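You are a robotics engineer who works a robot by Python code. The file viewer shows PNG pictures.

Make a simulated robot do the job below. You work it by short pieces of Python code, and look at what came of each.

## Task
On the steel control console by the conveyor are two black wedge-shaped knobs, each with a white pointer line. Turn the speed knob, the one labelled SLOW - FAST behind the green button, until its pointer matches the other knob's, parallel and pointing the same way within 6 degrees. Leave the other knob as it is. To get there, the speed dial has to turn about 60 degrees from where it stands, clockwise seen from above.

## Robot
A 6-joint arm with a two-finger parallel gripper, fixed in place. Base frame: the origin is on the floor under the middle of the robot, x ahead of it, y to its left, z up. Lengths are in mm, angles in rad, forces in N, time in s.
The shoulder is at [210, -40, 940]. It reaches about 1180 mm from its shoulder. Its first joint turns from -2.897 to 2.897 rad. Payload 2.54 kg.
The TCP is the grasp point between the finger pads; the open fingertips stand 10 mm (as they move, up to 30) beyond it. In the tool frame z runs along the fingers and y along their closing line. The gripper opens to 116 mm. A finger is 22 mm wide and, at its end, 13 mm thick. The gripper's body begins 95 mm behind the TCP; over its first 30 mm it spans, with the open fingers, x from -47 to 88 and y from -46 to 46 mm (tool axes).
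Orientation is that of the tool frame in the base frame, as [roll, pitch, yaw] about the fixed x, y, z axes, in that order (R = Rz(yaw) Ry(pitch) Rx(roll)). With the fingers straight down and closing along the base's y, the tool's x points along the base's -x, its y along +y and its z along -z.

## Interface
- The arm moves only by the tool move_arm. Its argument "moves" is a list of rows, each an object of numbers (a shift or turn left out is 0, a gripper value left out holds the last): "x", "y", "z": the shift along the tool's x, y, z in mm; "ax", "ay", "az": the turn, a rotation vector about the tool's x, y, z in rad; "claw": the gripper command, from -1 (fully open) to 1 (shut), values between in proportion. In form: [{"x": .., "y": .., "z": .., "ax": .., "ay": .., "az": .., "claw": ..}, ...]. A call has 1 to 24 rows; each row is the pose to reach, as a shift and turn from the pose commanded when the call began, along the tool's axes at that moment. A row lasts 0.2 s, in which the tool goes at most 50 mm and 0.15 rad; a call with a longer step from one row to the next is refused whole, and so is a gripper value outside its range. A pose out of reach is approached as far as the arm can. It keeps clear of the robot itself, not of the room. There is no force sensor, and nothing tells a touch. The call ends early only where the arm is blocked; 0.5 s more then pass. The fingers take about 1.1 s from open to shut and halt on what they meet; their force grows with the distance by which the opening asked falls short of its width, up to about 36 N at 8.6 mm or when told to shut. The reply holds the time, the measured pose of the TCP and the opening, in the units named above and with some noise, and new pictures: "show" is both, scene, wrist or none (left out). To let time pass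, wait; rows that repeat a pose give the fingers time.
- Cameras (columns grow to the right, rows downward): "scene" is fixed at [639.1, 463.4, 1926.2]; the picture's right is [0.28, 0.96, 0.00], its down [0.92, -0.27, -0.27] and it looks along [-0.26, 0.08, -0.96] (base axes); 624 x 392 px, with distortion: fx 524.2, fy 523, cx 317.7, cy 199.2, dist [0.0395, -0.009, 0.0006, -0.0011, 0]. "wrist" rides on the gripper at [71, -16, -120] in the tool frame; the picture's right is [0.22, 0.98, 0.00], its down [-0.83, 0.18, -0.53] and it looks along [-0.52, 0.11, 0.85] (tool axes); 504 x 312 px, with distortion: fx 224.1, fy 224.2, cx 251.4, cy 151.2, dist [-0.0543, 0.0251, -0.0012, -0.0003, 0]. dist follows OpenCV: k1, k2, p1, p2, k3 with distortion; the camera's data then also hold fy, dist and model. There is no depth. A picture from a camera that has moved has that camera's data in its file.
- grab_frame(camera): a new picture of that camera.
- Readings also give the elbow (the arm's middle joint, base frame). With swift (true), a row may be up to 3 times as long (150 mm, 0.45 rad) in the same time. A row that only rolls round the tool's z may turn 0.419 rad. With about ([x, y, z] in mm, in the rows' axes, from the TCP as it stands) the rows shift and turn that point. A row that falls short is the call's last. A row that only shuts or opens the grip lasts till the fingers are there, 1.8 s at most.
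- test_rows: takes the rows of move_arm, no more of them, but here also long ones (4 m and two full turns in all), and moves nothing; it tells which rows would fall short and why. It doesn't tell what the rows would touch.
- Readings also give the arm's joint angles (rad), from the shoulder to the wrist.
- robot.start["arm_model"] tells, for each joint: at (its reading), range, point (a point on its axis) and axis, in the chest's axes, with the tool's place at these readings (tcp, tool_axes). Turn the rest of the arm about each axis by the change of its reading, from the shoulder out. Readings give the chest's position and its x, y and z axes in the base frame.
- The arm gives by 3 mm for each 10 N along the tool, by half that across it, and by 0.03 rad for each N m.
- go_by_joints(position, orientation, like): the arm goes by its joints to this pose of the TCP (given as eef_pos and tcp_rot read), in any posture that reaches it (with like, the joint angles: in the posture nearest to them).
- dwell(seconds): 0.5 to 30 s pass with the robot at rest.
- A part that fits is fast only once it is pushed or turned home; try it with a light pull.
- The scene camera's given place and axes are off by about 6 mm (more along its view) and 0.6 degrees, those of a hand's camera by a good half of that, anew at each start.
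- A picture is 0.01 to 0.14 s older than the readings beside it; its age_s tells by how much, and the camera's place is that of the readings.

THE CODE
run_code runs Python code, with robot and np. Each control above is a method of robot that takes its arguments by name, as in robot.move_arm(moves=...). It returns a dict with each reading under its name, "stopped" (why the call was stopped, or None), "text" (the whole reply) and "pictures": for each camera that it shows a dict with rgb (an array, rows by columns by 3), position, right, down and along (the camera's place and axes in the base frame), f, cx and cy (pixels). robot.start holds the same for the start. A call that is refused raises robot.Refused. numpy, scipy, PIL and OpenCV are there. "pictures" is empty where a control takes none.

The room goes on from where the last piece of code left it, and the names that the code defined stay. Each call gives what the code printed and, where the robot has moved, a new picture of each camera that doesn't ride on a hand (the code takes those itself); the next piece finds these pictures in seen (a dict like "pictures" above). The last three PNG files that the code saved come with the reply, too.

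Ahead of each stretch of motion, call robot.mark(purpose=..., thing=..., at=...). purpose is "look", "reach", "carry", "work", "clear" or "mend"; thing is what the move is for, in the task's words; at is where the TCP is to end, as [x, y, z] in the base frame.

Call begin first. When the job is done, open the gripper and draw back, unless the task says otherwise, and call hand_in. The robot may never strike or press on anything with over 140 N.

Request:
begin()

```text
The code runs in /workdir/runs/start0.
clock: 0.0
eef_pos: [284.7, 330.5, 1319.6]
tcp_rot: [-3.14, 0.0, 3.141]
finger_gap: 116.0
joint angles: [-1.372, -0.159, 0.0, 1.077, 0.0, 1.571, 1.372]
elbow: [198.2, -107.7, 1381.2]
chest position: [211.2, -0.5, 938.5]
chest axes: [[1.0, 0.0004, -0.0005], [-0.0004, 1.0, -0.0004], [0.0005, 0.0004, 1.0]]
at 0 s; pictures: scene
```

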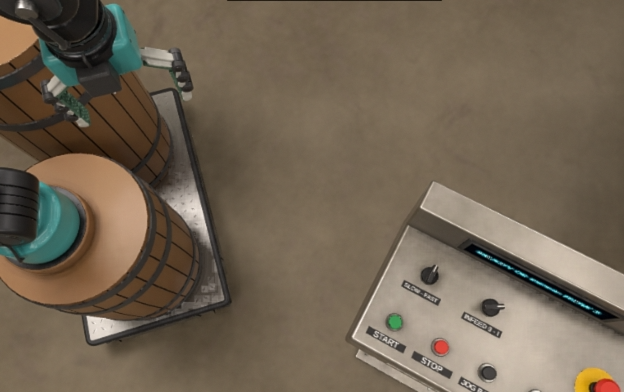

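```python
import cv2
from PIL import Image
s=robot.start
for k,v in s.items():
    if k not in('pictures','text'): print(k,v)
print(s['text'])
for c,p in s['pictures'].items():
    print(c,{k:v for k,v in p.items() if k!='rgb'})
r=robot.grab_frame(camera='wrist')
print(r.keys())
print(r['text'])
w=r['pictures']['wrist']; print({k:v for k,v in w.items() if k!='rgb'})
Image.fromarray(w['rgb']).resize((1008,624),Image.LANCZOS).save('w.png')
sc=robot.grab_frame(camera='scene')['pictures']['scene']
Image.fromarray(sc['rgb'][220:392,340:560]).resize((1320,1032),Image.BICUBIC).save('s.png')
```

```text
stopped None
clock 0.0
eef_pos [284.7, 330.5, 1319.6]
tcp_rot [-3.14, 0.0, 3.141]
finger_gap 116.0
joint angles [-1.372, -0.159, 0.0, 1.077, 0.0, 1.571, 1.372]
elbow [198.2, -107.7, 1381.2]
chest position [211.2, -0.5, 938.5]
chest axes [[1.0, 0.0004, -0.0005], [-0.0004, 1.0, -0.0004], [0.0005, 0.0004, 1.0]]
arm_model {'at': [-1.37218, -0.15952, 0.0, 1.07669, -0.00035, 1.57062, 1.37183], 'range': [[-2.86234, 2.86234], [-0.90757, 1.46608], [0.0, 0.0], [0.48869, 2.9147], [-2.86234, 2.86234], [-2.00713, 2.00713], [-3.00197, 3.00197]], 'point': [[-0.4, -40.3, -159.2], [-0.4, -40.3, 0.8], [-4.7, -61.2, 132.6], [-14.6, -109.9, 440.3], [53.9, 230.8, 627.7], [73.6, 328.9, 627.7], [73.7, 328.9, 562.7]], 'axis': [[0.0005, 0.0004, -1.0], [0.0, 0.0, 0.0], [0.0, 0.0, 0.0], [0.0, 0.0, 0.0], [0.1973, 0.9803, 0.0004], [-0.9803, 0.1973, -0.0007], [0.0008, 0.0004, -1.0]], 'slides': [False, False, False, False, False, False, False], 'tcp': [73.8, 329.0, 382.7], 'tool_axes': [[-1.0, -0.0004, -0.0008], [-0.0004, 1.0, 0.0004], [0.0008, 0.0004, -1.0]]}
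clock: 0.0
eef_pos: [284.7, 330.5, 1319.6]
tcp_rot: [-3.14, 0.0, 3.141]
finger_gap: 116.0
joint angles: [-1.372, -0.159, 0.0, 1.077, 0.0, 1.571, 1.372]
elbow: [198.2, -107.7, 1381.2]
chest position: [211.2, -0.5, 938.5]
chest axes: [[1.0, 0.0004, -0.0005], [-0.0004, 1.0, -0.0004], [0.0005, 0.0004, 1.0]]
scene {'position': array([ 639.1,  463.4, 1926.2]), 'right': array([0.2829, 0.9591, 0.    ]), 'down': array([ 0.9244, -0.2727, -0.2666]), 'along': array([-0.2557,  0.0754, -0.9638]), 'f': 524.2, 'cx': 317.7, 'cy': 199.2, 'fy': 523.0, 'dist': array([ 0.0395, -0.009 ,  0.0006, -0.0011,  0.    ]), 'model': 'radial', 'age_s': 0.084}
wrist {'position': array([ 215.1,  314.4, 1440.5]), 'right': array([-2.163e-01,  9.763e-01,  3.000e-04]), 'down': array([0.8254, 0.1827, 0.5342]), 'along': array([ 0.5215,  0.1158, -0.8454]), 'f': 224.1, 'cx': 251.4, 'cy': 151.2, 'fy': 224.2, 'dist': array([-0.0543,  0.0251, -0.0012, -0.0003,  0.    ]), 'model': 'radial', 'age_s': 0.033}
dict_keys(['stopped', 'text', 'taken', 'pictures'])
taken
{'position': array([ 215.1,  314.4, 1440.5]), 'right': array([-2.163e-01,  9.763e-01,  3.000e-04]), 'down': array([0.8254, 0.1827, 0.5342]), 'along': array([ 0.5215,  0.1158, -0.8454]), 'f': 224.1, 'cx': 251.4, 'cy': 151.2, 'fy': 224.2, 'dist': array([-0.0543,  0.0251, -0.0012, -0.0003,  0.    ]), 'model': 'radial', 'age_s': 0.033}
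at 0 s; pictures: w.png, s.png
```

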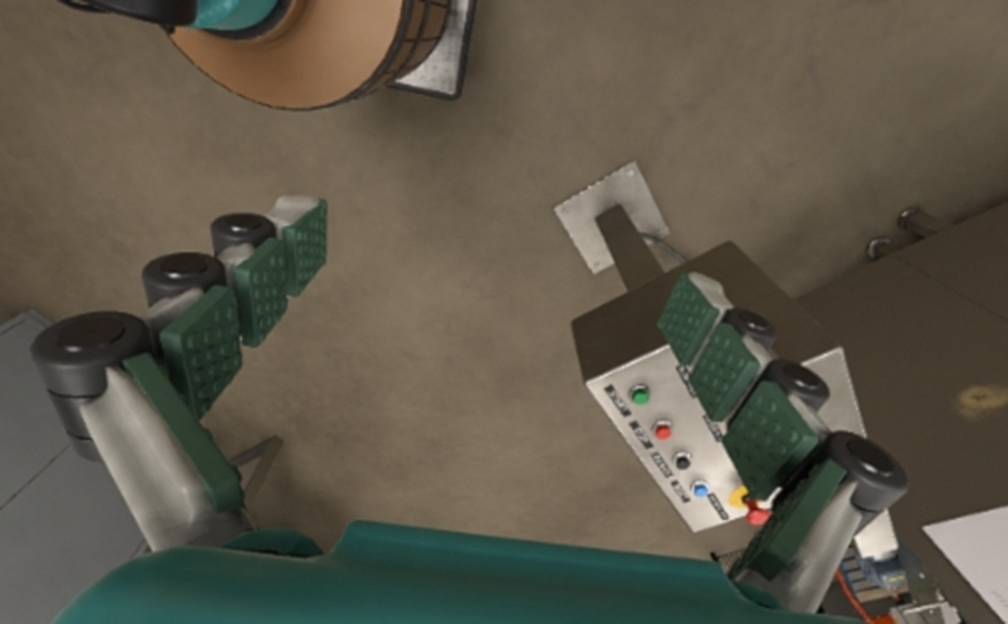

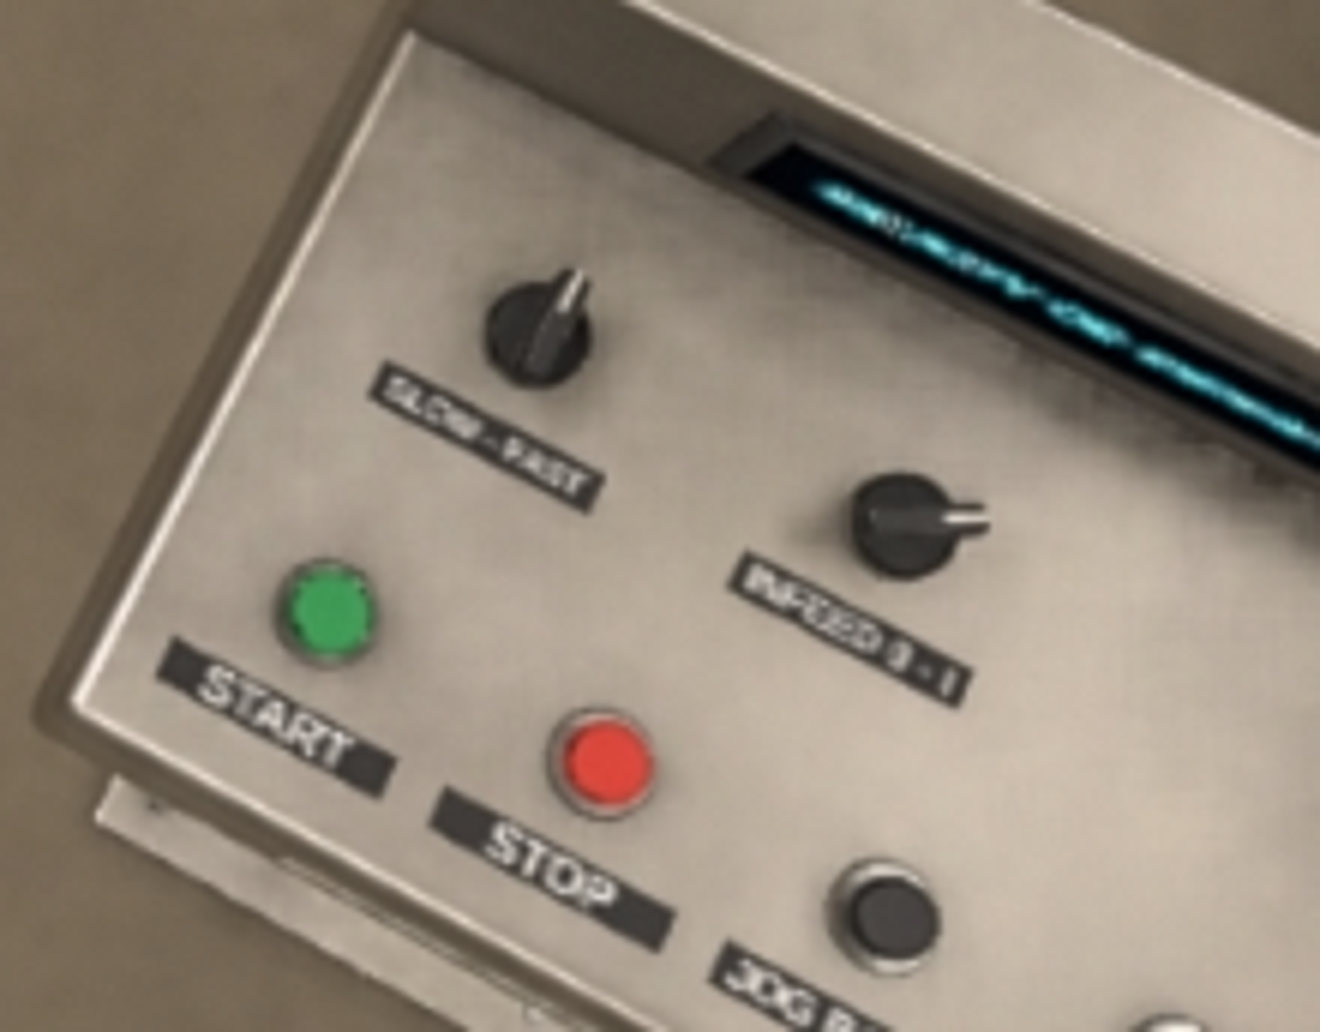

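```python
from scipy.spatial.transform import Rotation as Rot
def K(p): return np.array([[p['f'],0,p['cx']],[0,p['fy'],p['cy']],[0,0,1.]])
def Rc(p): return np.array([p['right'],p['down'],p['along']]).T
def ray(p,uv):
    n=cv2.undistortPoints(np.array([[uv]],float),K(p),np.array(p['dist']))[0,0]
    d=Rc(p)@np.array([n[0],n[1],1]); return np.array(p['position']),d/np.linalg.norm(d)
def proj(p,X):
    X=np.atleast_2d(np.array(X,float)); Y=(X-p['position'])@Rc(p)
    return cv2.projectPoints(Y,np.zeros(3),np.zeros(3),K(p),np.array(p['dist']))[0][:,0]
def tri(obs):
    A=np.zeros((3,3));b=np.zeros(3);rs=[]
    for p,uv in obs:
        o,d=ray(p,uv);M=np.eye(3)-np.outer(d,d);A+=M;b+=M@o;rs.append((o,M))
    X=np.linalg.solve(A,b);return X,[round(float(np.linalg.norm(M@(X-o))),1) for o,M in rs]
def avg(cam,n=8):
    ps=[robot.grab_frame(camera=cam)['pictures'][cam] for i in range(n)]
    p=dict(ps[-1]);p['rgb']=np.mean([q['rgb'].astype(float) for q in ps],0).round().astype(np.uint8)
    for k in('position','right','down','along'): p[k]=np.mean([q[k] for q in ps],0)
    return p
def crop(p,x0,y0,x1,y1,z,fn,step=10,gam=1.0,pts=None):
    im=(255*(p['rgb'][y0:y1,x0:x1]/255.)**gam).astype(np.uint8)
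    im=cv2.resize(im,None,fx=z,fy=z,interpolation=cv2.INTER_CUBIC)
    for x in range(-(-x0//step)*step,x1,step):
        X=int((x-x0+.5)*z);cv2.line(im,(X,0),(X,8),(255,255,0),1);cv2.putText(im,str(x),(X-12,20),0,.4,(255,255,0),1)
    for y in range(-(-y0//step)*step,y1,step):
        Y=int((y-y0+.5)*z);cv2.line(im,(0,Y),(8,Y),(255,255,0),1);cv2.putText(im,str(y),(10,Y+4),0,.4,(255,255,0),1)
    if pts is not None:
        for u,v in pts: cv2.circle(im,(int((u-x0+.5)*z),int((v-y0+.5)*z)),2,(255,0,255),-1)
    Image.fromarray(im).save(fn)
S0=avg('scene');W0=avg('wrist')
crop(W0,275,160,405,280,9,'w.png')
crop(S0,335,170,624,392,4,'s.png',step=20)
crop(S0,410,252,515,325,12,'k.png',gam=.6)
```

```text
at 0 s; pictures: w.png, s.png, k.png
```

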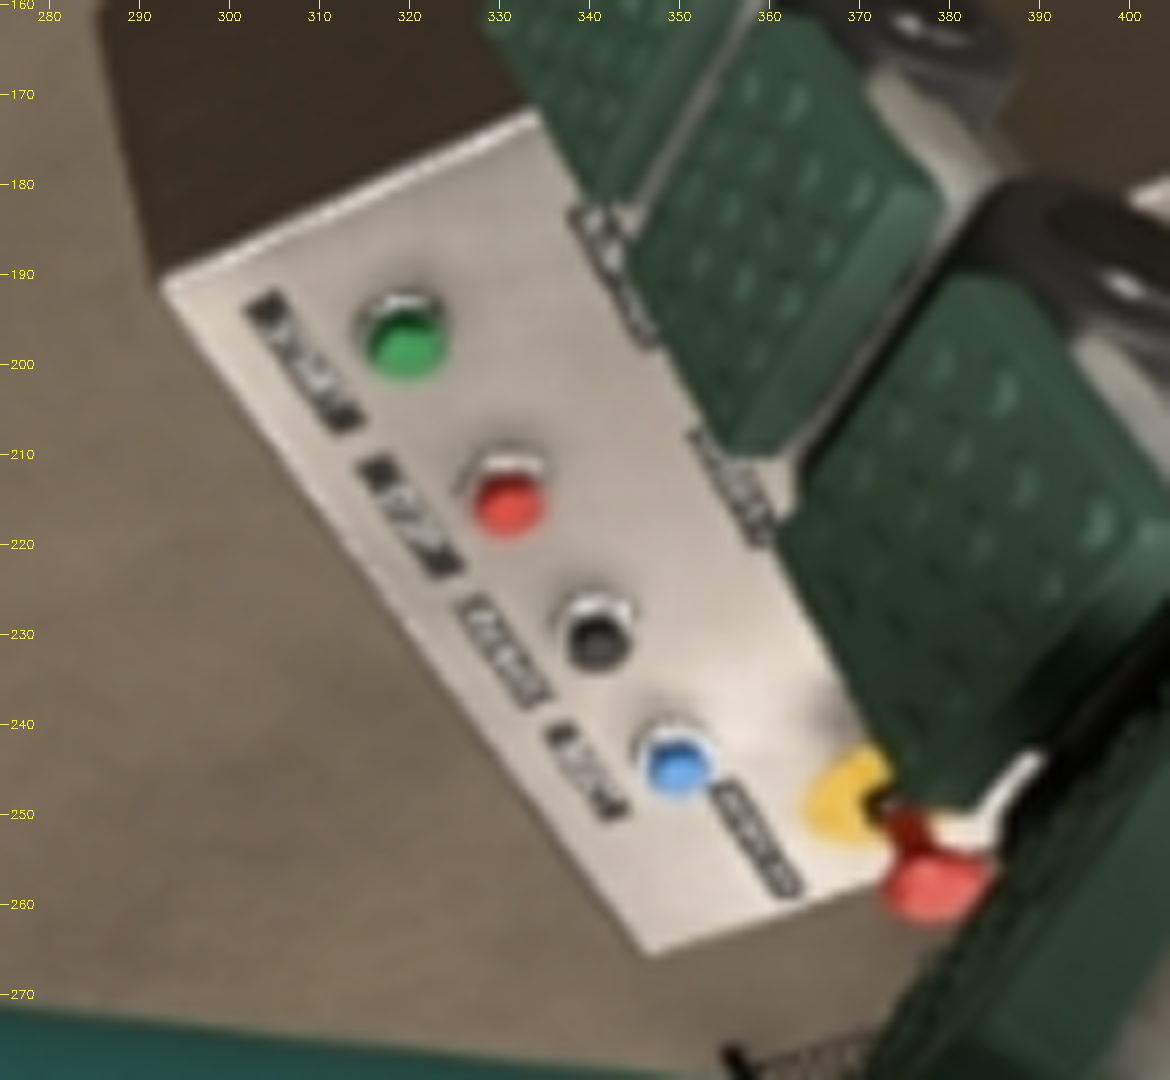

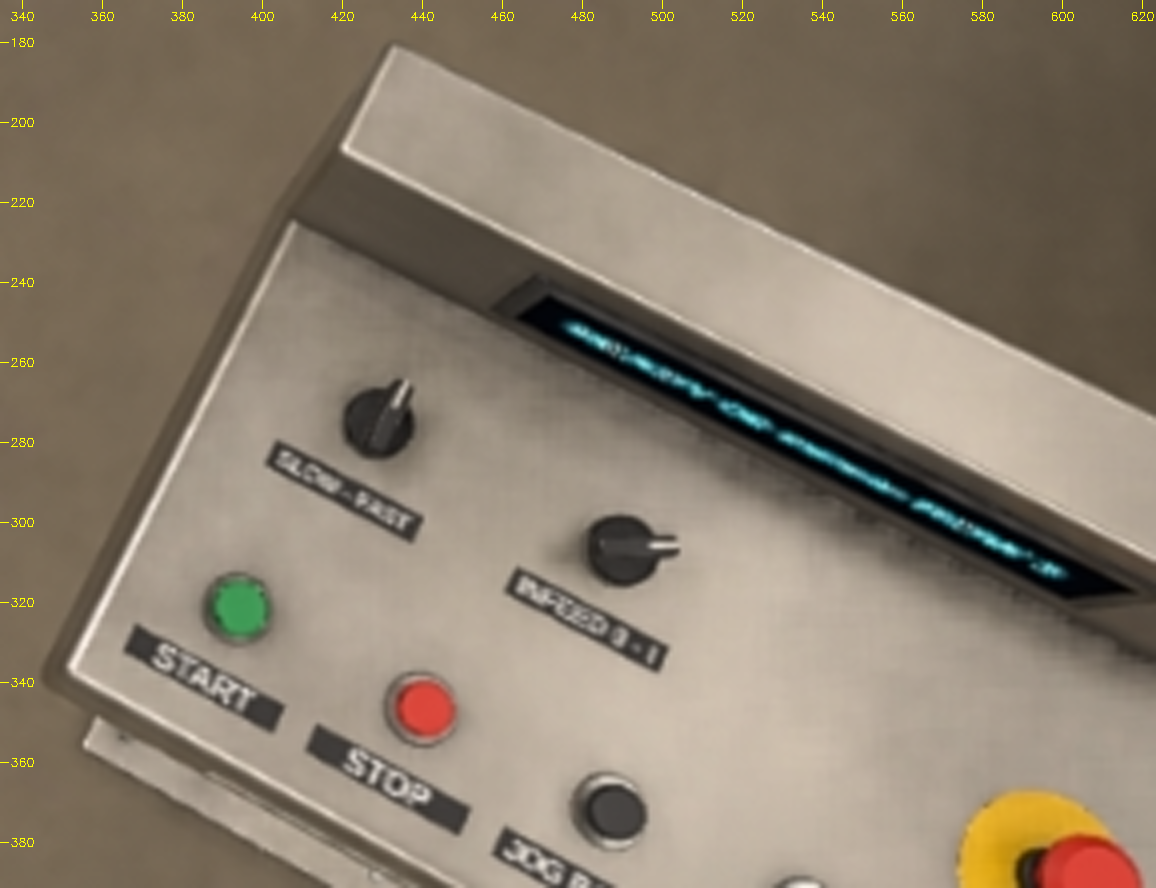

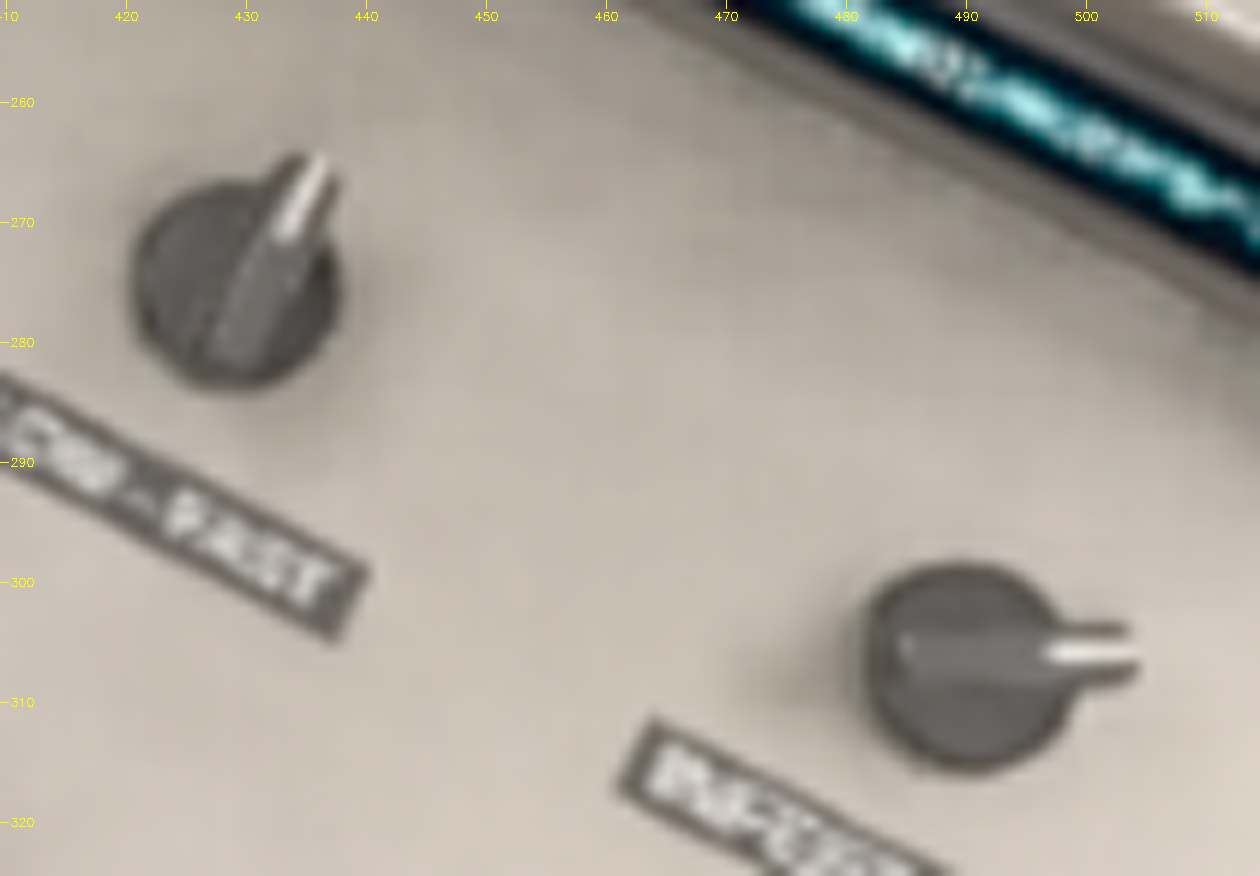

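```python
F={'green':((394.6,321.6),(319.8,198.3)),'red':((440.9,346.7),(331.1,216.1)),'black':((488.3,372.6),(341.1,231.3)),
'corner':((351.5,336.5),(292.6,191.4)),'startL':((367,329.3),(303.3,192.6)),'startR':((404,349),(313.5,207)),'stopL':((412.6,354.3),(315.7,211)),'stopR':((450.5,374.7),(324.7,223)),
'slowL_b':((401,285),(337.5,183)),'slowR_b':((437.5,305),(346,198.6)),'inL_b':((460.8,317),(350.7,208)),'inR_b':((499.3,337.3),(358.5,220.5))}
P={}
for k,(a,b) in F.items():
    P[k],e=tri([(S0,a),(W0,b)]);print(k,P[k].round(1),e)
```

```text
green [637.7 612.9 951.6] [5.6, 5.6]
red [701.9 677.4 953.4] [5.4, 5.4]
black [765.7 742.1 953.1] [5.6, 5.6]
corner [641.2 531.1 936.2] [5.1, 5.1]
startL [636.7 562.3 939.3] [5.8, 5.8]
startR [688.2 615.5 939.1] [5.5, 5.5]
stopL [700.8 626.9 942.3] [5.7, 5.7]
stopR [752.4 680.6 939. ] [5.7, 5.7]
slowL_b [578.  646.9 941.7] [5.5, 5.5]
slowR_b [631.3 699.7 941.1] [5.7, 5.7]
inL_b [663.8 731.8 943.6] [4.9, 4.9]
inR_b [716.2 787.  940.5] [5.7, 5.7]
at 0 s; pictures: none, as the robot has not moved
```

```python
def onz(p,uv,z):
    o,d=ray(p,uv);return o+d*(z-o[2])/d[2]
for z in (940,):
    b=onz(S0,(407.5,225),z);c=onz(S0,(351.5,336.5),z);print('riser foot',b,'corner',c,np.degrees(np.arctan2(*(b-c)[1::-1])),np.linalg.norm(b-c))
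    for h in (980,1000,1020,1040,1060,1080):
        t=onz(S0,(420.5,206.5),h);t2=onz(S0,(433,180.5),h);u=np.array([.707,.707,0]);v=np.array([-.707,.707,0])
        print(h,t.round(),'u',((t-b)@u).round(1),'v',((t-b)@v).round(1),'back',((t2-b)@u).round(1),((t2-b)@v).round(1))
k1=onz(S0,(429,275.3),944);k2=onz(S0,(490,307),944);print(k1,k2,(k1-b)@u,(k1-b)@v)
print('diam',np.linalg.norm(onz(S0,(420.3,275.3),944)-onz(S0,(438,275.3),944)))
for a,bb in (((429.2,281.3),(436.3,264.5)),((485,305.9),(504,305.8))):
    for z in (955,960,965,970):
        A=onz(S0,a,z);B=onz(S0,bb,z);print(z,A.round(1),B.round(1),np.linalg.norm(B-A).round(1),np.degrees(np.arctan2(*(B-A)[1::-1])).round(1))
print(proj(W0,[k1,k2]))
crop(W0,330,100,504,312,5,'w.png',step=20,gam=.6)
```

```text
riser foot [475.83585824 691.69347027 940.        ] corner [643.31918157 526.15488562 940.        ] 135.334584750176 235.486064558558
980 [456. 717. 980.] u 3.9 v 32.2 back 2.6 89.4
1000 [ 460.  712. 1000.] u 2.8 v 25.7 back 1.6 81.7
1020 [ 464.  706. 1020.] u 1.8 v 19.1 back 0.5 73.9
1040 [ 467.  701. 1040.] u 0.7 v 12.6 back -0.5 66.2
1060 [ 471.  696. 1060.] u -0.3 v 6.1 back -1.5 58.4
1080 [ 475.  690. 1080.] u -1.4 v -0.5 back -2.5 50.7
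[578.76176897 697.62847354 944.        ] [664.47976926 784.81653651 944.        ] 76.96466619299453 -68.5725715701909
diam 32.92698959938927
955 [589.9 691.6 955. ] [564.4 714.7 955. ] 34.4 137.8
960 [590.2 690.4 960. ] [564.8 713.4 960. ] 34.3 137.8
965 [590.4 689.3 965. ] [565.2 712.2 965. ] 34.1 137.8
970 [590.7 688.1 970. ] [565.5 710.9 970. ] 33.9 137.8
955 [659.9 773.3 955. ] [669.2 806.2 955. ] 34.2 74.1
960 [659.8 771.7 960. ] [669.1 804.4 960. ] 34.0 74.1
965 [659.7 770.1 965. ] [668.9 802.7 965. ] 33.8 74.1
970 [659.5 768.5 970. ] [668.7 800.9 970. ] 33.7 74.1
[[351.42500851 186.70475041]
 [363.97713071 210.75739326]]
at 0 s; pictures: w.png
```

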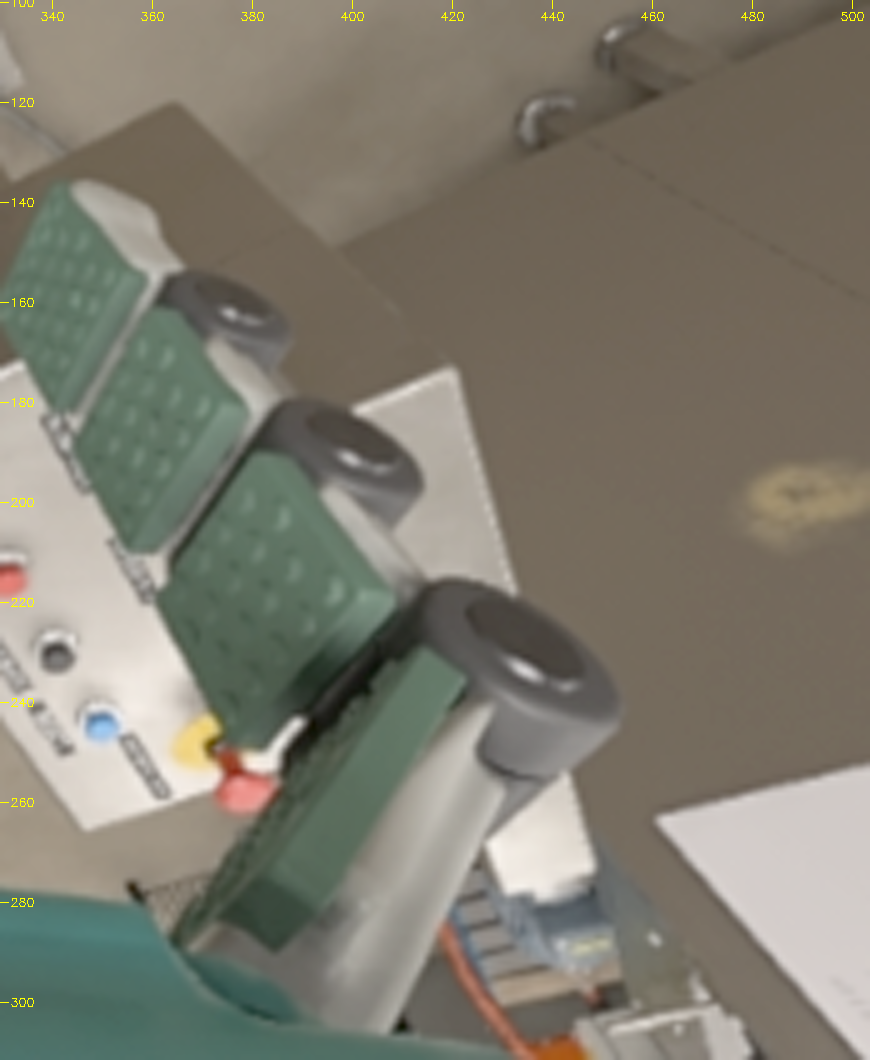

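```python
X,e=tri([(S0,(433,180.5)),(W0,(420.7,173))]);print('riser back top',X,e,(X-b)@u,(X-b)@v)
def Rdown(hd):  # tool x heading (deg), fingers down
    h=np.radians(hd);x=np.array([np.cos(h),np.sin(h),0]);z=np.array([0,0,-1.]);return np.array([x,np.cross(z,x),z]).T
cmdP=np.array(s['eef_pos']);cmdR=Rot.from_euler('xyz',s['tcp_rot']).as_matrix()
def rows(poses,P0=None,R0=None):
    P0=cmdP if P0 is None else P0;R0=cmdR if R0 is None else R0
    out=[]
    for p,R,c in poses:
        d=R0.T@(np.array(p)-P0);a=Rot.from_matrix(R0.T@R).as_rotvec()
        r=dict(x=float(d[0]),y=float(d[1]),z=float(d[2]),ax=float(a[0]),ay=float(a[1]),az=float(a[2]))
        if c is not None:r['claw']=float(c)
        out.append(r)
    return out
for h0,h1 in((137,74),(317,254)):
    print(h0,robot.test_rows(moves=rows([([579,698,1100],Rdown(h0),None),([579,698,960],Rdown(h0),None),([579,698,960],Rdown(h1),None)]))['text'])
```

```text
riser back top [ 428.53041257  736.95313916 1059.07062499] [6.2, 6.2] -1.4463641851342715 65.44353599913606
137 every row is in reach
317 every row is in reach
at 0 s; pictures: scene
```

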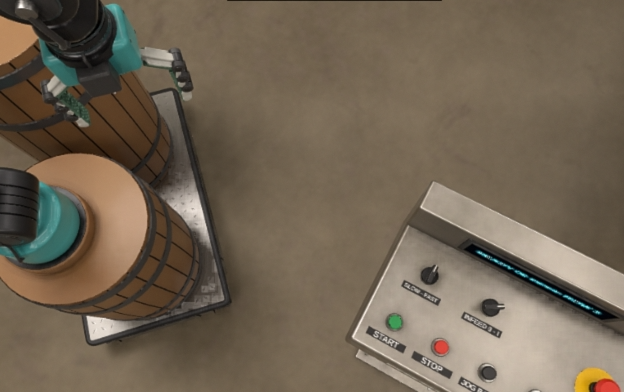

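```python
def prof(n,r=0.18):
    t=(np.arange(n)+.5)/n;v=np.minimum(1,np.minimum(t,1-t)/r);return np.cumsum(v)/v.sum()
log=[]
def go(poses,**kw):
    global cmdP,cmdR
    r=robot.move_arm(moves=rows(poses),**kw)
    cmdP=np.array(poses[-1][0],float);cmdR=poses[-1][1]
    print(r['text']);log.append(r);return r
p0=cmdP.copy();p2=np.array([580,696,1075.]);p1=np.array([545,650,1270.])
poses=[]
for t in prof(21):
    poses.append(((1-t)**2*p0+2*t*(1-t)*p1+t*t*p2,Rdown(180+137*t),-1+1.35*min(1,t*1.3)))
print(robot.test_rows(moves=rows(poses))['text'])
robot.mark(purpose='reach',thing='speed knob (SLOW - FAST)',at=p2.tolist())
r1=go(poses)
W1=avg('wrist');S1=avg('scene')
crop(W1,0,0,504,312,3,'w.png',step=20)
```

```text
every row is in reach
clock: 5.4
eef_pos: [579.8, 696.7, 1079.4]
tcp_rot: [-3.137, 0.002, -0.753]
finger_gap: 37.2
joint angles: [-1.105, 0.862, 0.0, 1.325, 0.0, 1.566, -1.285]
elbow: [361.3, 263.7, 1231.3]
joints allow a turn about the tool's z of: [4.189, -1.571]
chest position: [212.2, 0.9, 939.1]
chest axes: [[1.0, 0.0, -0.0008], [0.0, 1.0, -0.0019], [0.0008, 0.0019, 1.0]]
at 5 s; pictures: scene, w.png
```

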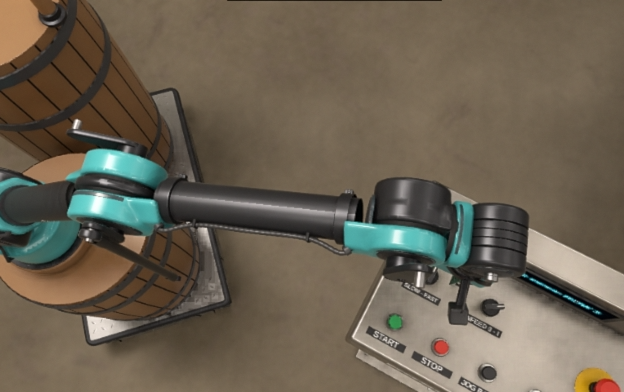

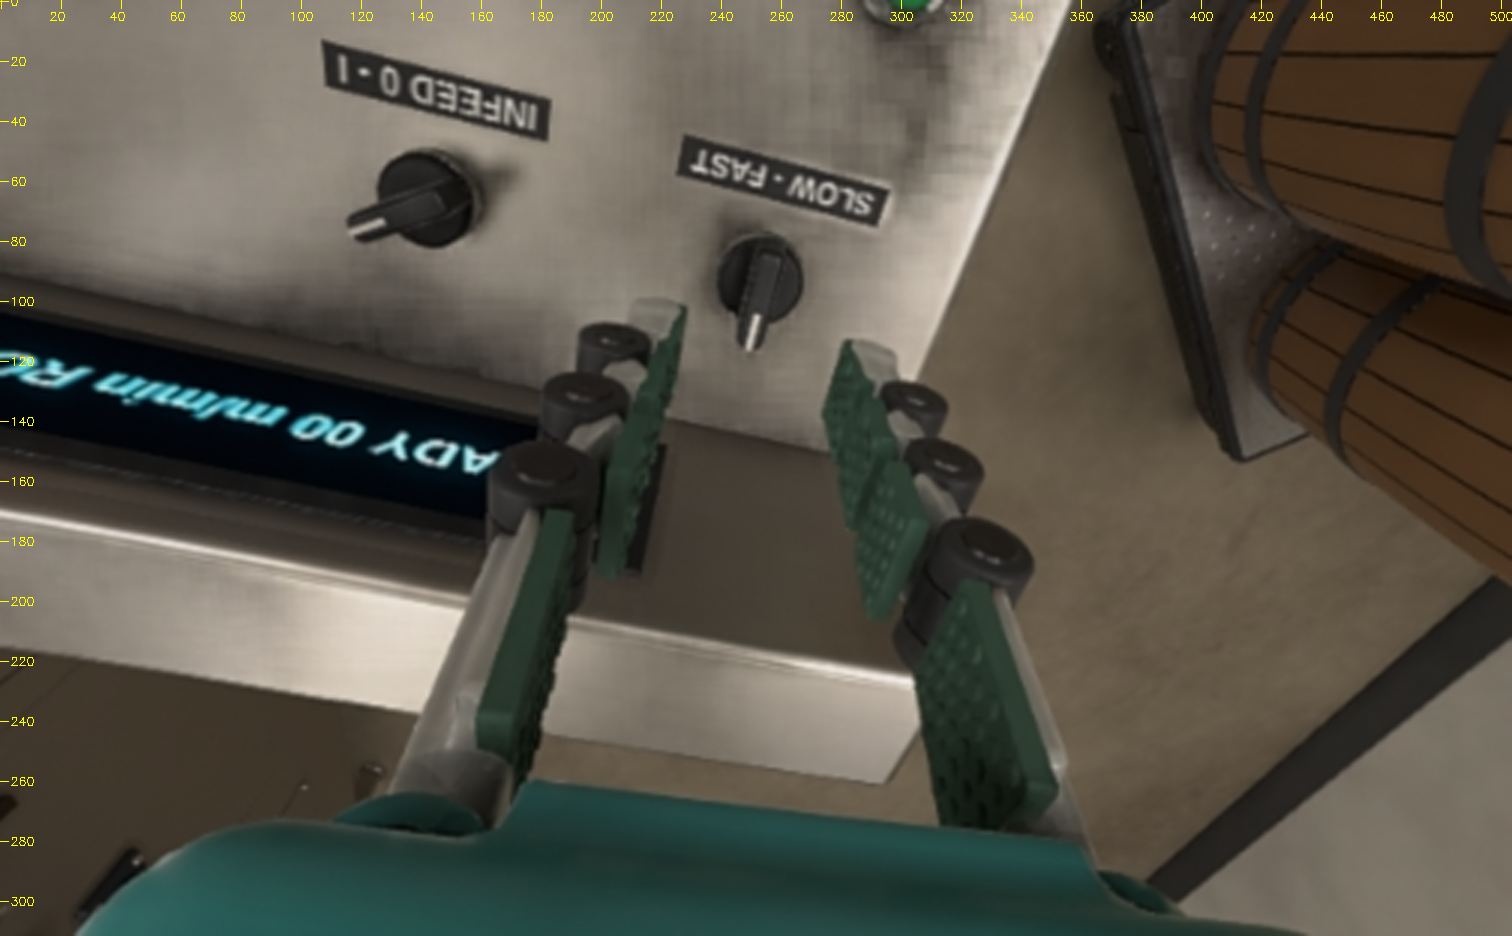

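```python
print({k:v for k,v in W1.items() if k!='rgb'})
crop(W1,200,35,310,155,10,'a.png',gam=.6)
crop(W1,100,5,195,95,12,'b.png',gam=.6)
a=W0['rgb'][85:165,115:185];bb=W0['rgb'][125:205,315:385]
crop(W0,125,85,185,165,10,'t1.png',gam=.7);crop(W0,315,125,385,205,10,'t2.png',gam=.7)
Image.fromarray(np.hstack([np.array(Image.open('t1.png')),np.array(Image.open('t2.png'))])).save('c.png')
import os;os.remove('t1.png');os.remove('t2.png')
```

```text
{'position': array([ 643.7,  658.6, 1198.6]), 'right': array([-0.5113, -0.8593, -0.0028]), 'down': array([-0.727 ,  0.4309,  0.5345]), 'along': array([-0.4581,  0.2754, -0.8452]), 'f': 224.1, 'cx': 251.4, 'cy': 151.2, 'fy': 224.2, 'dist': array([-0.0543,  0.0251, -0.0012, -0.0003,  0.    ]), 'model': 'radial', 'age_s': 0.039}
at 5 s; pictures: a.png, b.png, c.png
```

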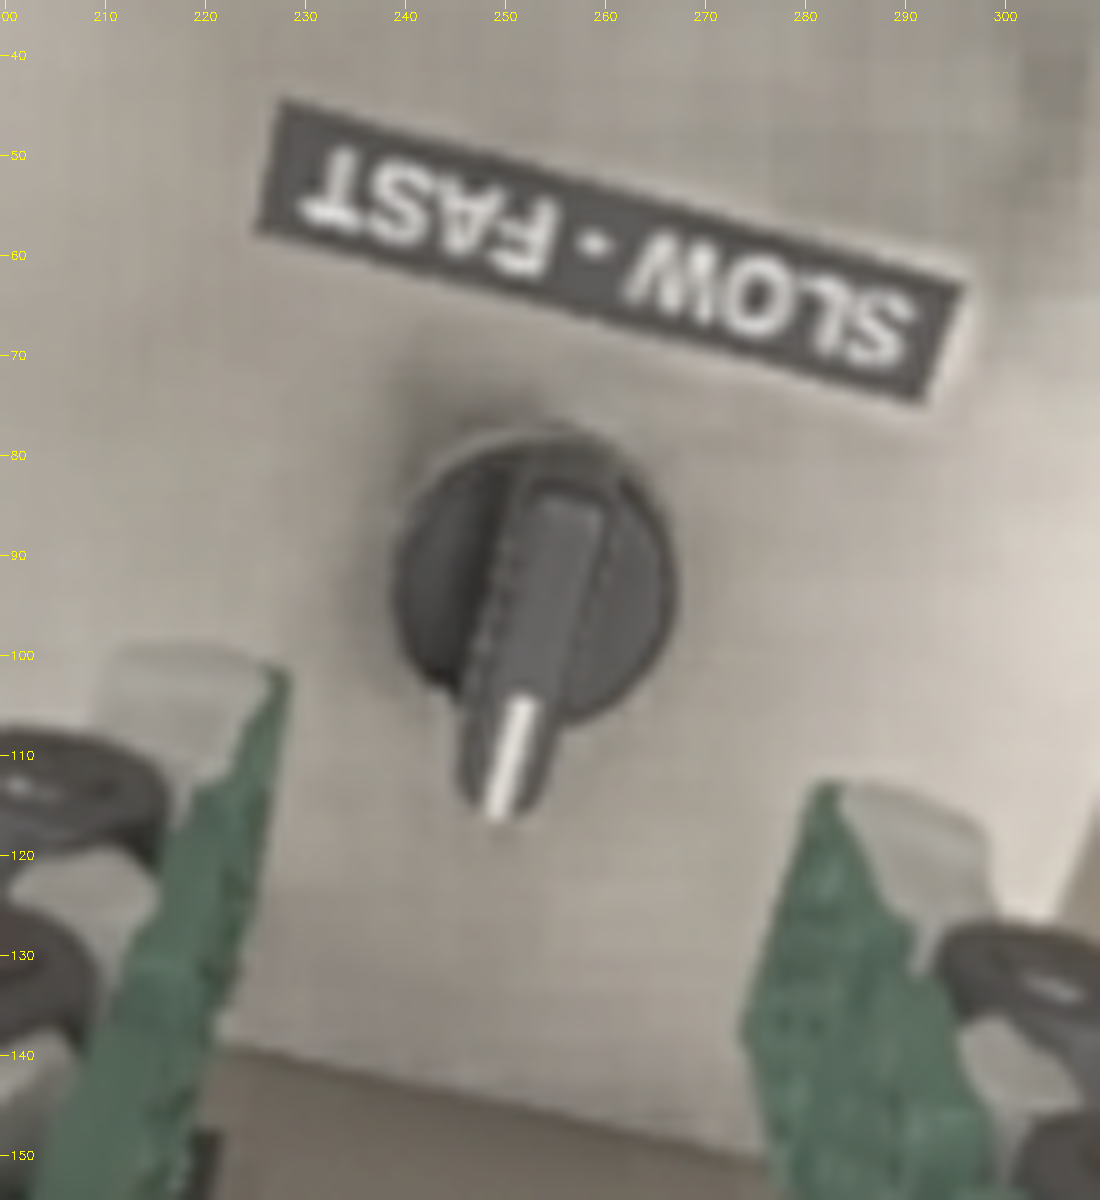

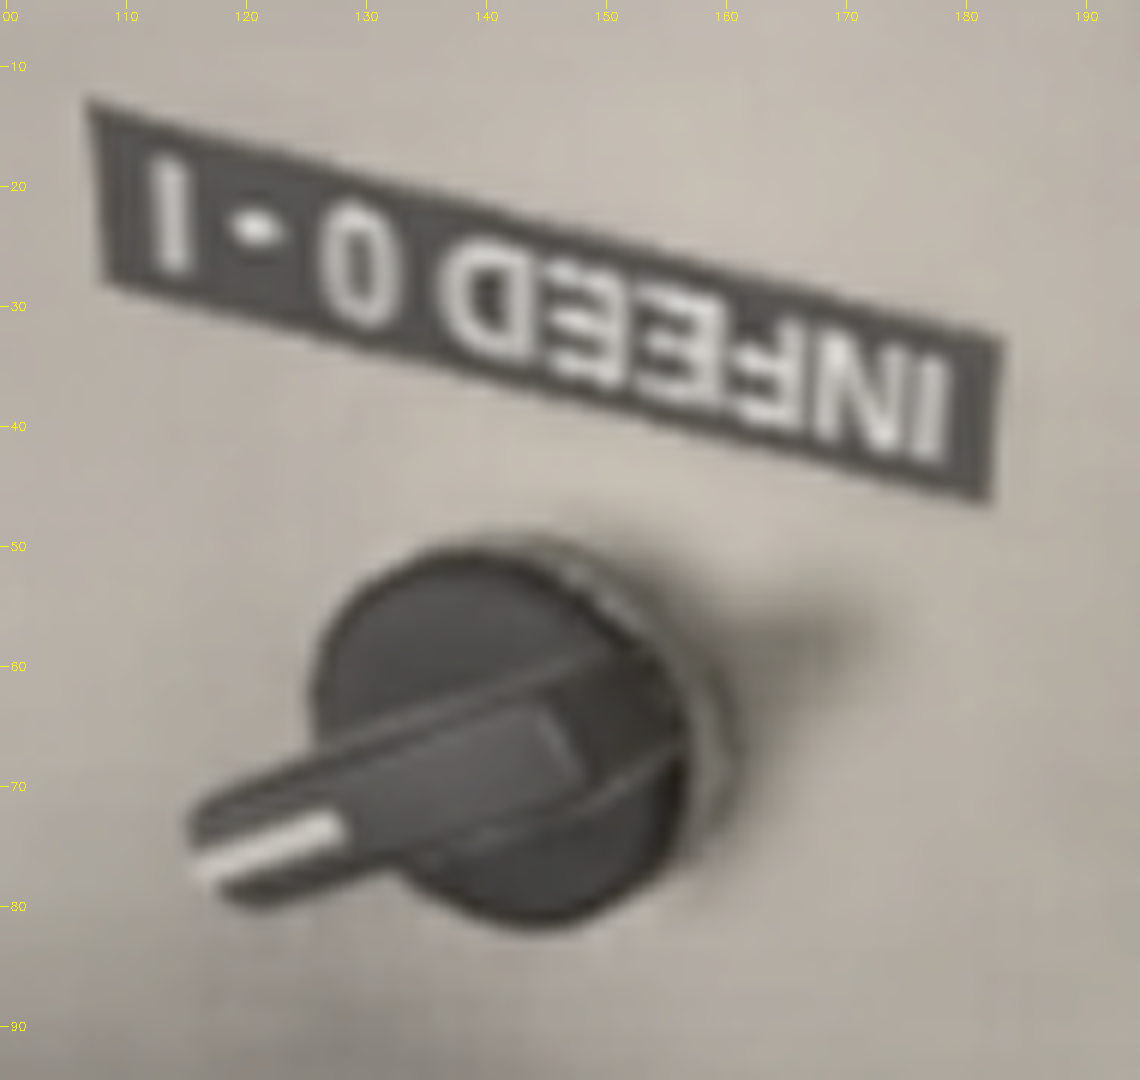

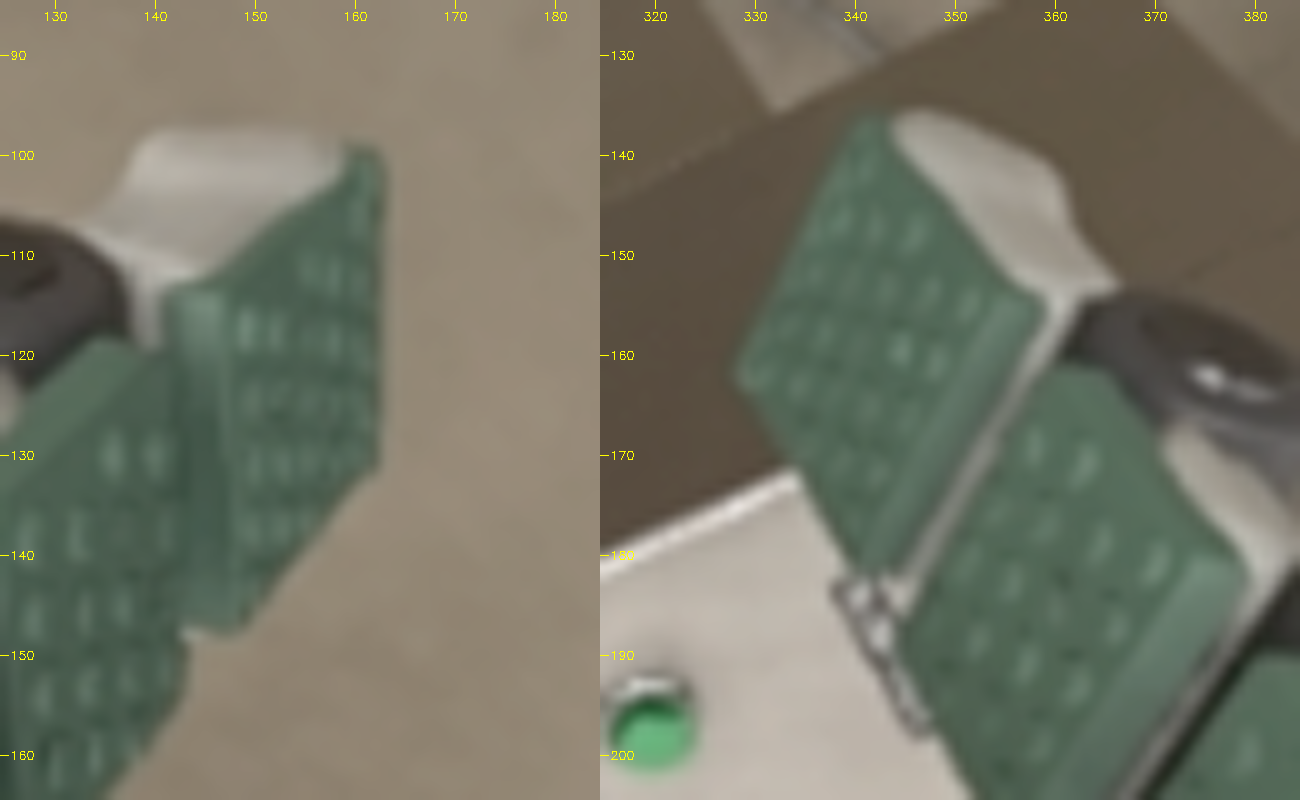

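```python
from scipy.optimize import least_squares
def toolpose(r): return np.array(r['eef_pos']),Rot.from_euler('xyz',r['tcp_rot']).as_matrix()
T0=toolpose(s);T1=toolpose(r1)
for W,T in((W0,T0),(W1,T1)):
    print(T[1].T@(W['position']-T[0]),(T[1].T@Rc(W)).T.round(4).tolist())
Ct=T0[1].T@(W0['position']-T0[0]);Rt=T0[1].T@Rc(W0)
WT=dict(W0,position=Ct,right=Rt[:,0],down=Rt[:,1],along=Rt[:,2])
def ony(p,uv,y):
    o,d=ray(p,uv);return o+d*(y-o[1])/d[1]
for uv,y in(((163,99.3),-58),((162.5,131.5),-58),((340.3,136),58),((327.7,162.3),58),((228.6,101.5),-18.6),((281,112.5),18.6),((273.5,137.5),18.6)):
    print(uv,ony(WT,uv,y).round(1))
crop(S0,395,255,510,342,11,'a.png',gam=.7)
crop(W1,190,90,310,230,8,'b.png',gam=.6)
```

```text
[  69.59044605  -16.33377713 -120.87413926] [[0.2169, 0.9762, -0.0019], [-0.8253, 0.1823, -0.5345], [-0.5214, 0.1175, 0.8452]]
[  72.43944498  -16.44541724 -119.2708475 ] [[0.2146, 0.9766, -0.0021], [-0.8262, 0.1803, -0.5337], [-0.5209, 0.1162, 0.8457]]
(163, 99.3) [ 14.5 -58.    8. ]
(162.5, 131.5) [ -7.6 -58.    7.9]
(340.3, 136) [12.8 58.  11.3]
(327.7, 162.3) [-9.1 58.  11. ]
(228.6, 101.5) [ 33.5 -18.6 -24.2]
(281, 112.5) [12.8 18.6 31.3]
(273.5, 137.5) [-7.9 18.6 30.4]
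at 5 s; pictures: a.png, b.png
```

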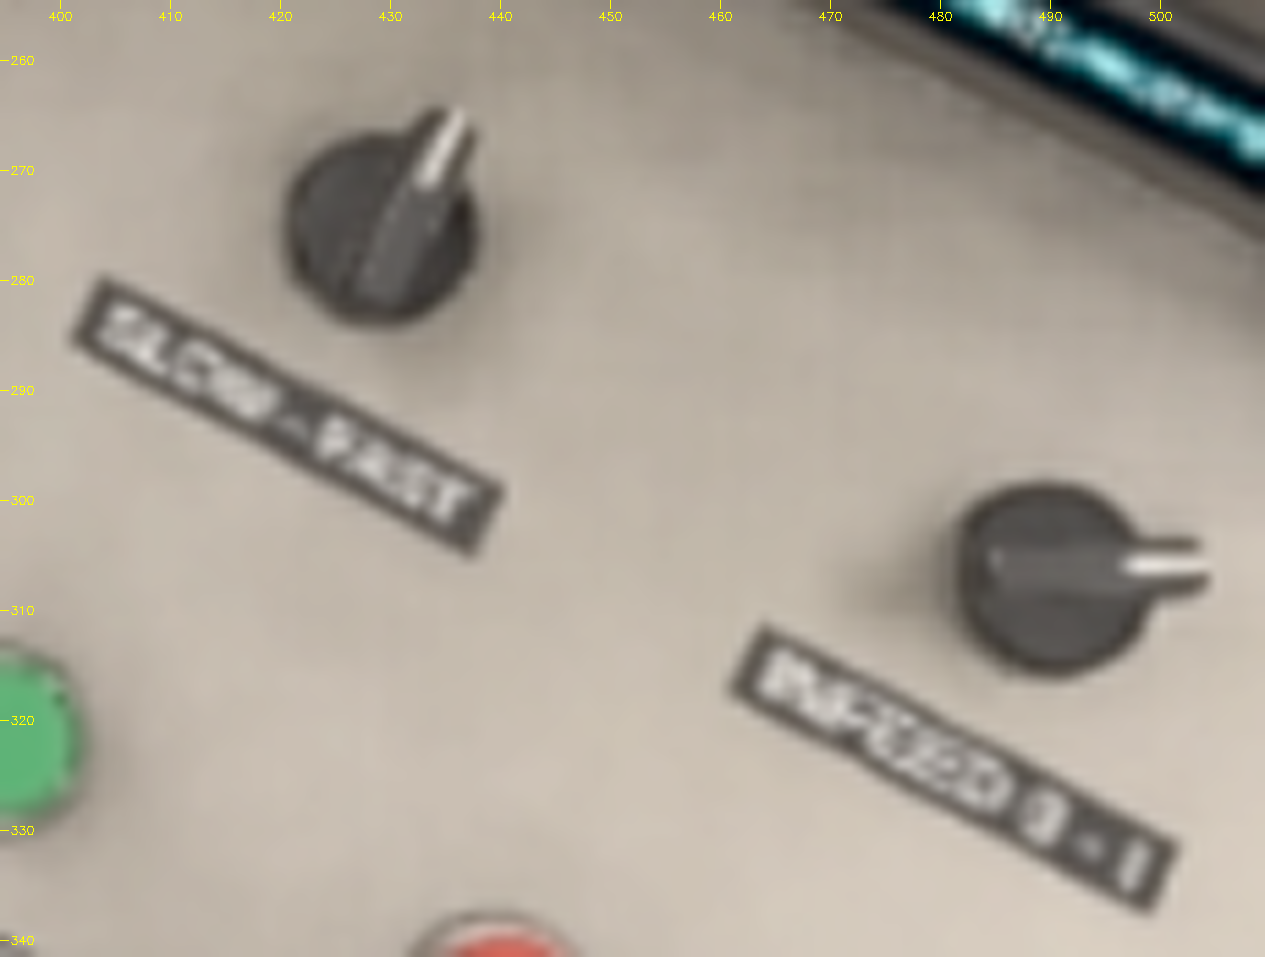

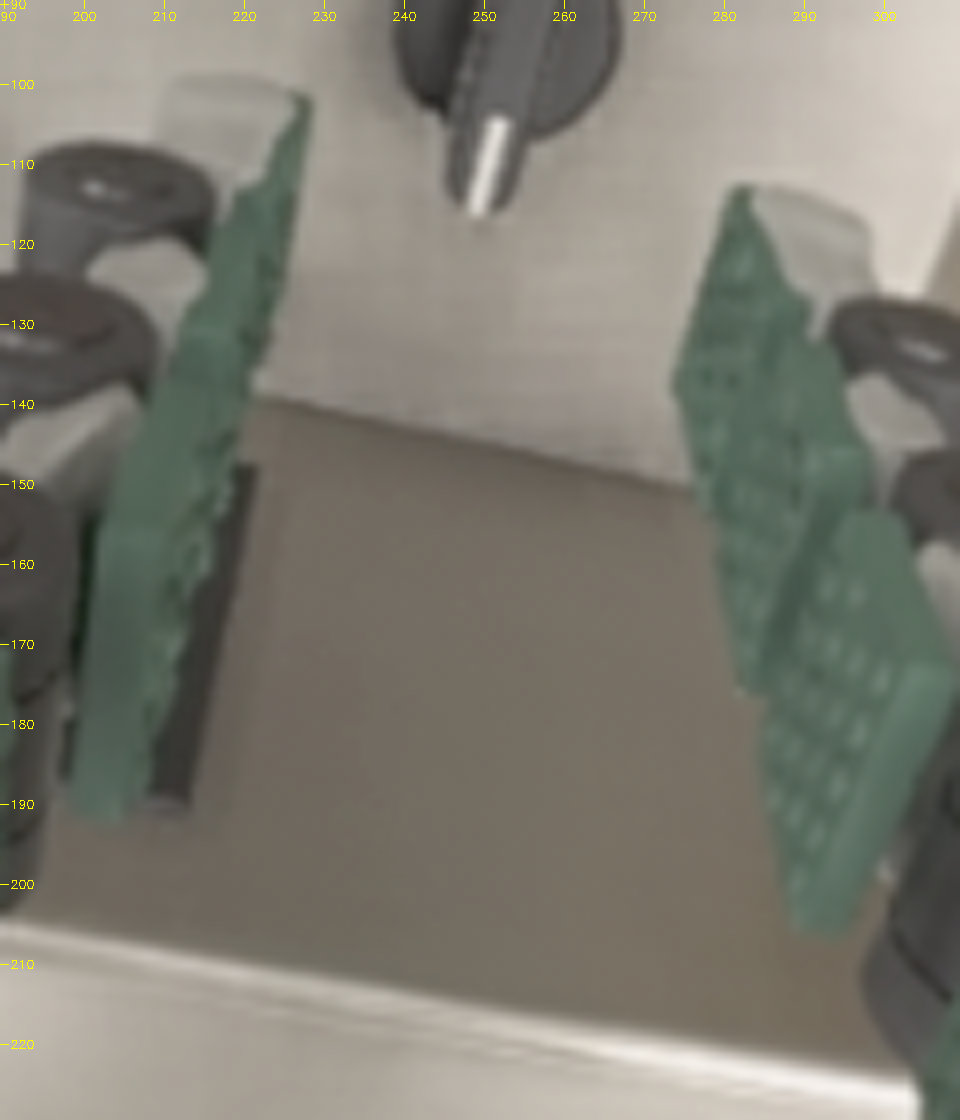

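```python
Cn=np.array([71,-16,-120.]);Rn=(T0[1].T@Rc(W0)+T1[1].T@Rc(W1))/2;Rn=Rot.from_matrix(Rn).as_matrix()
def mk(p,dp,dr):  # perturb in the camera's own axes
    R=Rc(p);q=dict(p);q['position']=np.array(p['position'])+R@dp;R2=R@Rot.from_rotvec(dr).as_matrix()
    q['right'],q['down'],q['along']=R2.T;return q
WT=dict(W0,position=Cn,right=Rn[:,0],down=Rn[:,1],along=Rn[:,2])
views={'S':S0,'W0':W0,'W1':W1}
obs={k:{'S':a,'W0':b_} for k,(a,b_) in F.items()}
obs['slowL_b']={'S':(400.6,285.3),'W0':(337.5,183),'W1':(296.5,62.8)}
obs['slowR_b']={'S':(437.7,305.4),'W0':(346,198.6),'W1':(227.6,44.0)}
obs['slowL_t']={'S':(403.8,279.4),'W1':(292.0,75.2)}
obs['slowR_t']={'S':(440.7,299.0),'W1':(224.8,57.9)}
obs['inL_b']={'S':(460.5,317.2),'W0':(350.7,208),'W1':(183.3,32.6)}
obs['inR_b']={'S':(499.2,337.7),'W0':(358.5,220.5),'W1':(106.5,12.3)}
obs['inL_t']={'S':(463.8,311.0),'W1':(182.2,46.8)}
obs['inR_t']={'S':(501.9,331.4),'W1':(108.1,28.2)}
obs['p1in']={'S':(433.2,271.7),'W1':(251.9,104.0)}
obs['p1out']={'S':(436.4,264.2),'W1':(249.0,116.6)}
obs['p2in']={'S':(496.4,305.9),'W1':(127.9,73.1)}
obs['p2out']={'S':(504.4,305.9),'W1':(115.6,77.4)}
obs['rbt']={'S':(433,180.5),'W0':(420.7,173),'W1':(294.5,260.5)}
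flat=[k for k in obs if k.startswith(('slow','in','start','stop'))]
fing=[((163,99.3),(11,-58,0)),((162.5,131.5),(-11,-58,0)),((340.3,136),(11,58,0)),((327.7,162.3),(-11,58,0)),((228.6,101.5),(11,-18.6,1)),((281,112.5),(11,18.6,1)),((273.5,137.5),(-11,18.6,1))]
def bundle():
    names=list(obs);wv=[k for k in views if k!='S'];nw=len(wv)
    X0=[tri([(views[v],uv) for v,uv in obs[k].items()])[0] for k in names]
    x0=np.concatenate([np.zeros(12+6*nw),[940,10,30],np.ravel(X0)])
    def cams(x):
        c={'S':mk(S0,x[0:3],x[3:6])}
        for i,k in enumerate(wv): c[k]=mk(views[k],x[6:9]+x[12+6*i:15+6*i],x[9:12]+x[15+6*i:18+6*i])
        c['T']=mk(WT,x[6:9],x[9:12]);return c
    o=12+6*nw
    def res(x):
        c=cams(x);X=x[o+3:].reshape(-1,3);r=[x[0:3]/[4,4,7],x[3:6]/.007,x[6:9]/2.5,x[9:12]/.004]
        for i in range(nw): r+=[x[12+6*i:15+6*i]/.8,x[15+6*i:18+6*i]/.002]
        for k,Xk in zip(names,X):
            for v,uv in obs[k].items(): r.append((proj(c[v],Xk)[0]-uv)/(.8 if v=='W0' else .4))
            if k in flat: r.append([(Xk[2]-x[o])/.3])
        for uv,(a,b_,j) in fing: r.append((proj(c['T'],[a,b_,x[o+1+j]])[0]-uv)/.8)
        r.append([(x[o+1]-10)/1.0])
        return np.concatenate(r)
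    sol=least_squares(res,x0,x_scale='jac');x=sol.x
    cov=np.linalg.inv(sol.jac.T@sol.jac);sd=np.sqrt(np.diag(cov))
    print('cost',sol.cost,'scene',x[:3].round(1),np.degrees(x[3:6]).round(2),'wrist',x[6:9].round(1),np.degrees(x[9:12]).round(2),'panel,tips',x[o:o+3].round(1),sd[o:o+3].round(1))
    Pts=dict(zip(names,x[o+3:].reshape(-1,3)))
    for i,k in enumerate(names): print(k,Pts[k].round(1),sd[o+3+3*i:o+6+3*i].round(1))
    return cams(x),Pts,x
C,Pts,xs=bundle()
def hd(a,b_): return np.degrees(np.arctan2(b_[1]-a[1],b_[0]-a[0]))
print(hd(Pts['p1in'],Pts['p1out']),hd(Pts['p2in'],Pts['p2out']),hd(Pts['slowL_b'],Pts['inR_b']))
```

```text
cost 8.484644969928747 scene [ 1.  -2.1  0.8] [0.32 0.1  0.04] wrist [0.  3.6 1.5] [-0.04 -0.18 -0.02] panel,tips [948.1  10.1  30.1] [2.2 0.9 1.4]
green [633.9 611.3 959.7] [1.2 1.3 4.1]
red [697.7 675.4 960.8] [1.4 1.6 4.4]
black [761.2 739.5 959.9] [1.7 2.  4.7]
corner [636.7 530.3 945.5] [1.3 1.4 4.2]
startL [632.6 560.9 948.1] [1.3 1.2 2.3]
startR [683.7 613.7 948. ] [1.3 1.2 2.3]
stopL [696.6 625.5 948.1] [1.3 1.3 2.3]
stopR [747.5 677.9 948. ] [1.5 1.4 2.3]
slowL_b [575.6 644.8 948.1] [1.  1.  2.2]
slowR_b [628.7 697.8 948.1] [1.  1.1 2.3]
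inL_b [660.6 730.2 948.1] [1.1 1.2 2.3]
inR_b [713.6 783.3 948.1] [1.3 1.5 2.3]
slowL_t [566.4 654.5 948. ] [1.  1.  2.3]
slowR_t [619.1 707.7 948.1] [1.  1.1 2.3]
inL_t [651.1 739.8 948. ] [1.1 1.2 2.3]
inR_t [703.7 792.7 948. ] [1.3 1.6 2.3]
p1in [570.7 703.1 980.6] [1.3 1.2 3.8]
p1out [559.4 713.6 978.2] [1.4 1.3 3.6]
p2in [658.7 787.9 983.5] [1.1 2.3 3.9]
p2out [662.3 801.7 982.8] [1.1 2.2 3.4]
rbt [ 428.2  735.5 1064.9] [1.4 1.1 1.7]
137.21501260697545 75.41926106962939 45.09540220654968
at 5 s; pictures: none, as the robot has not moved
```

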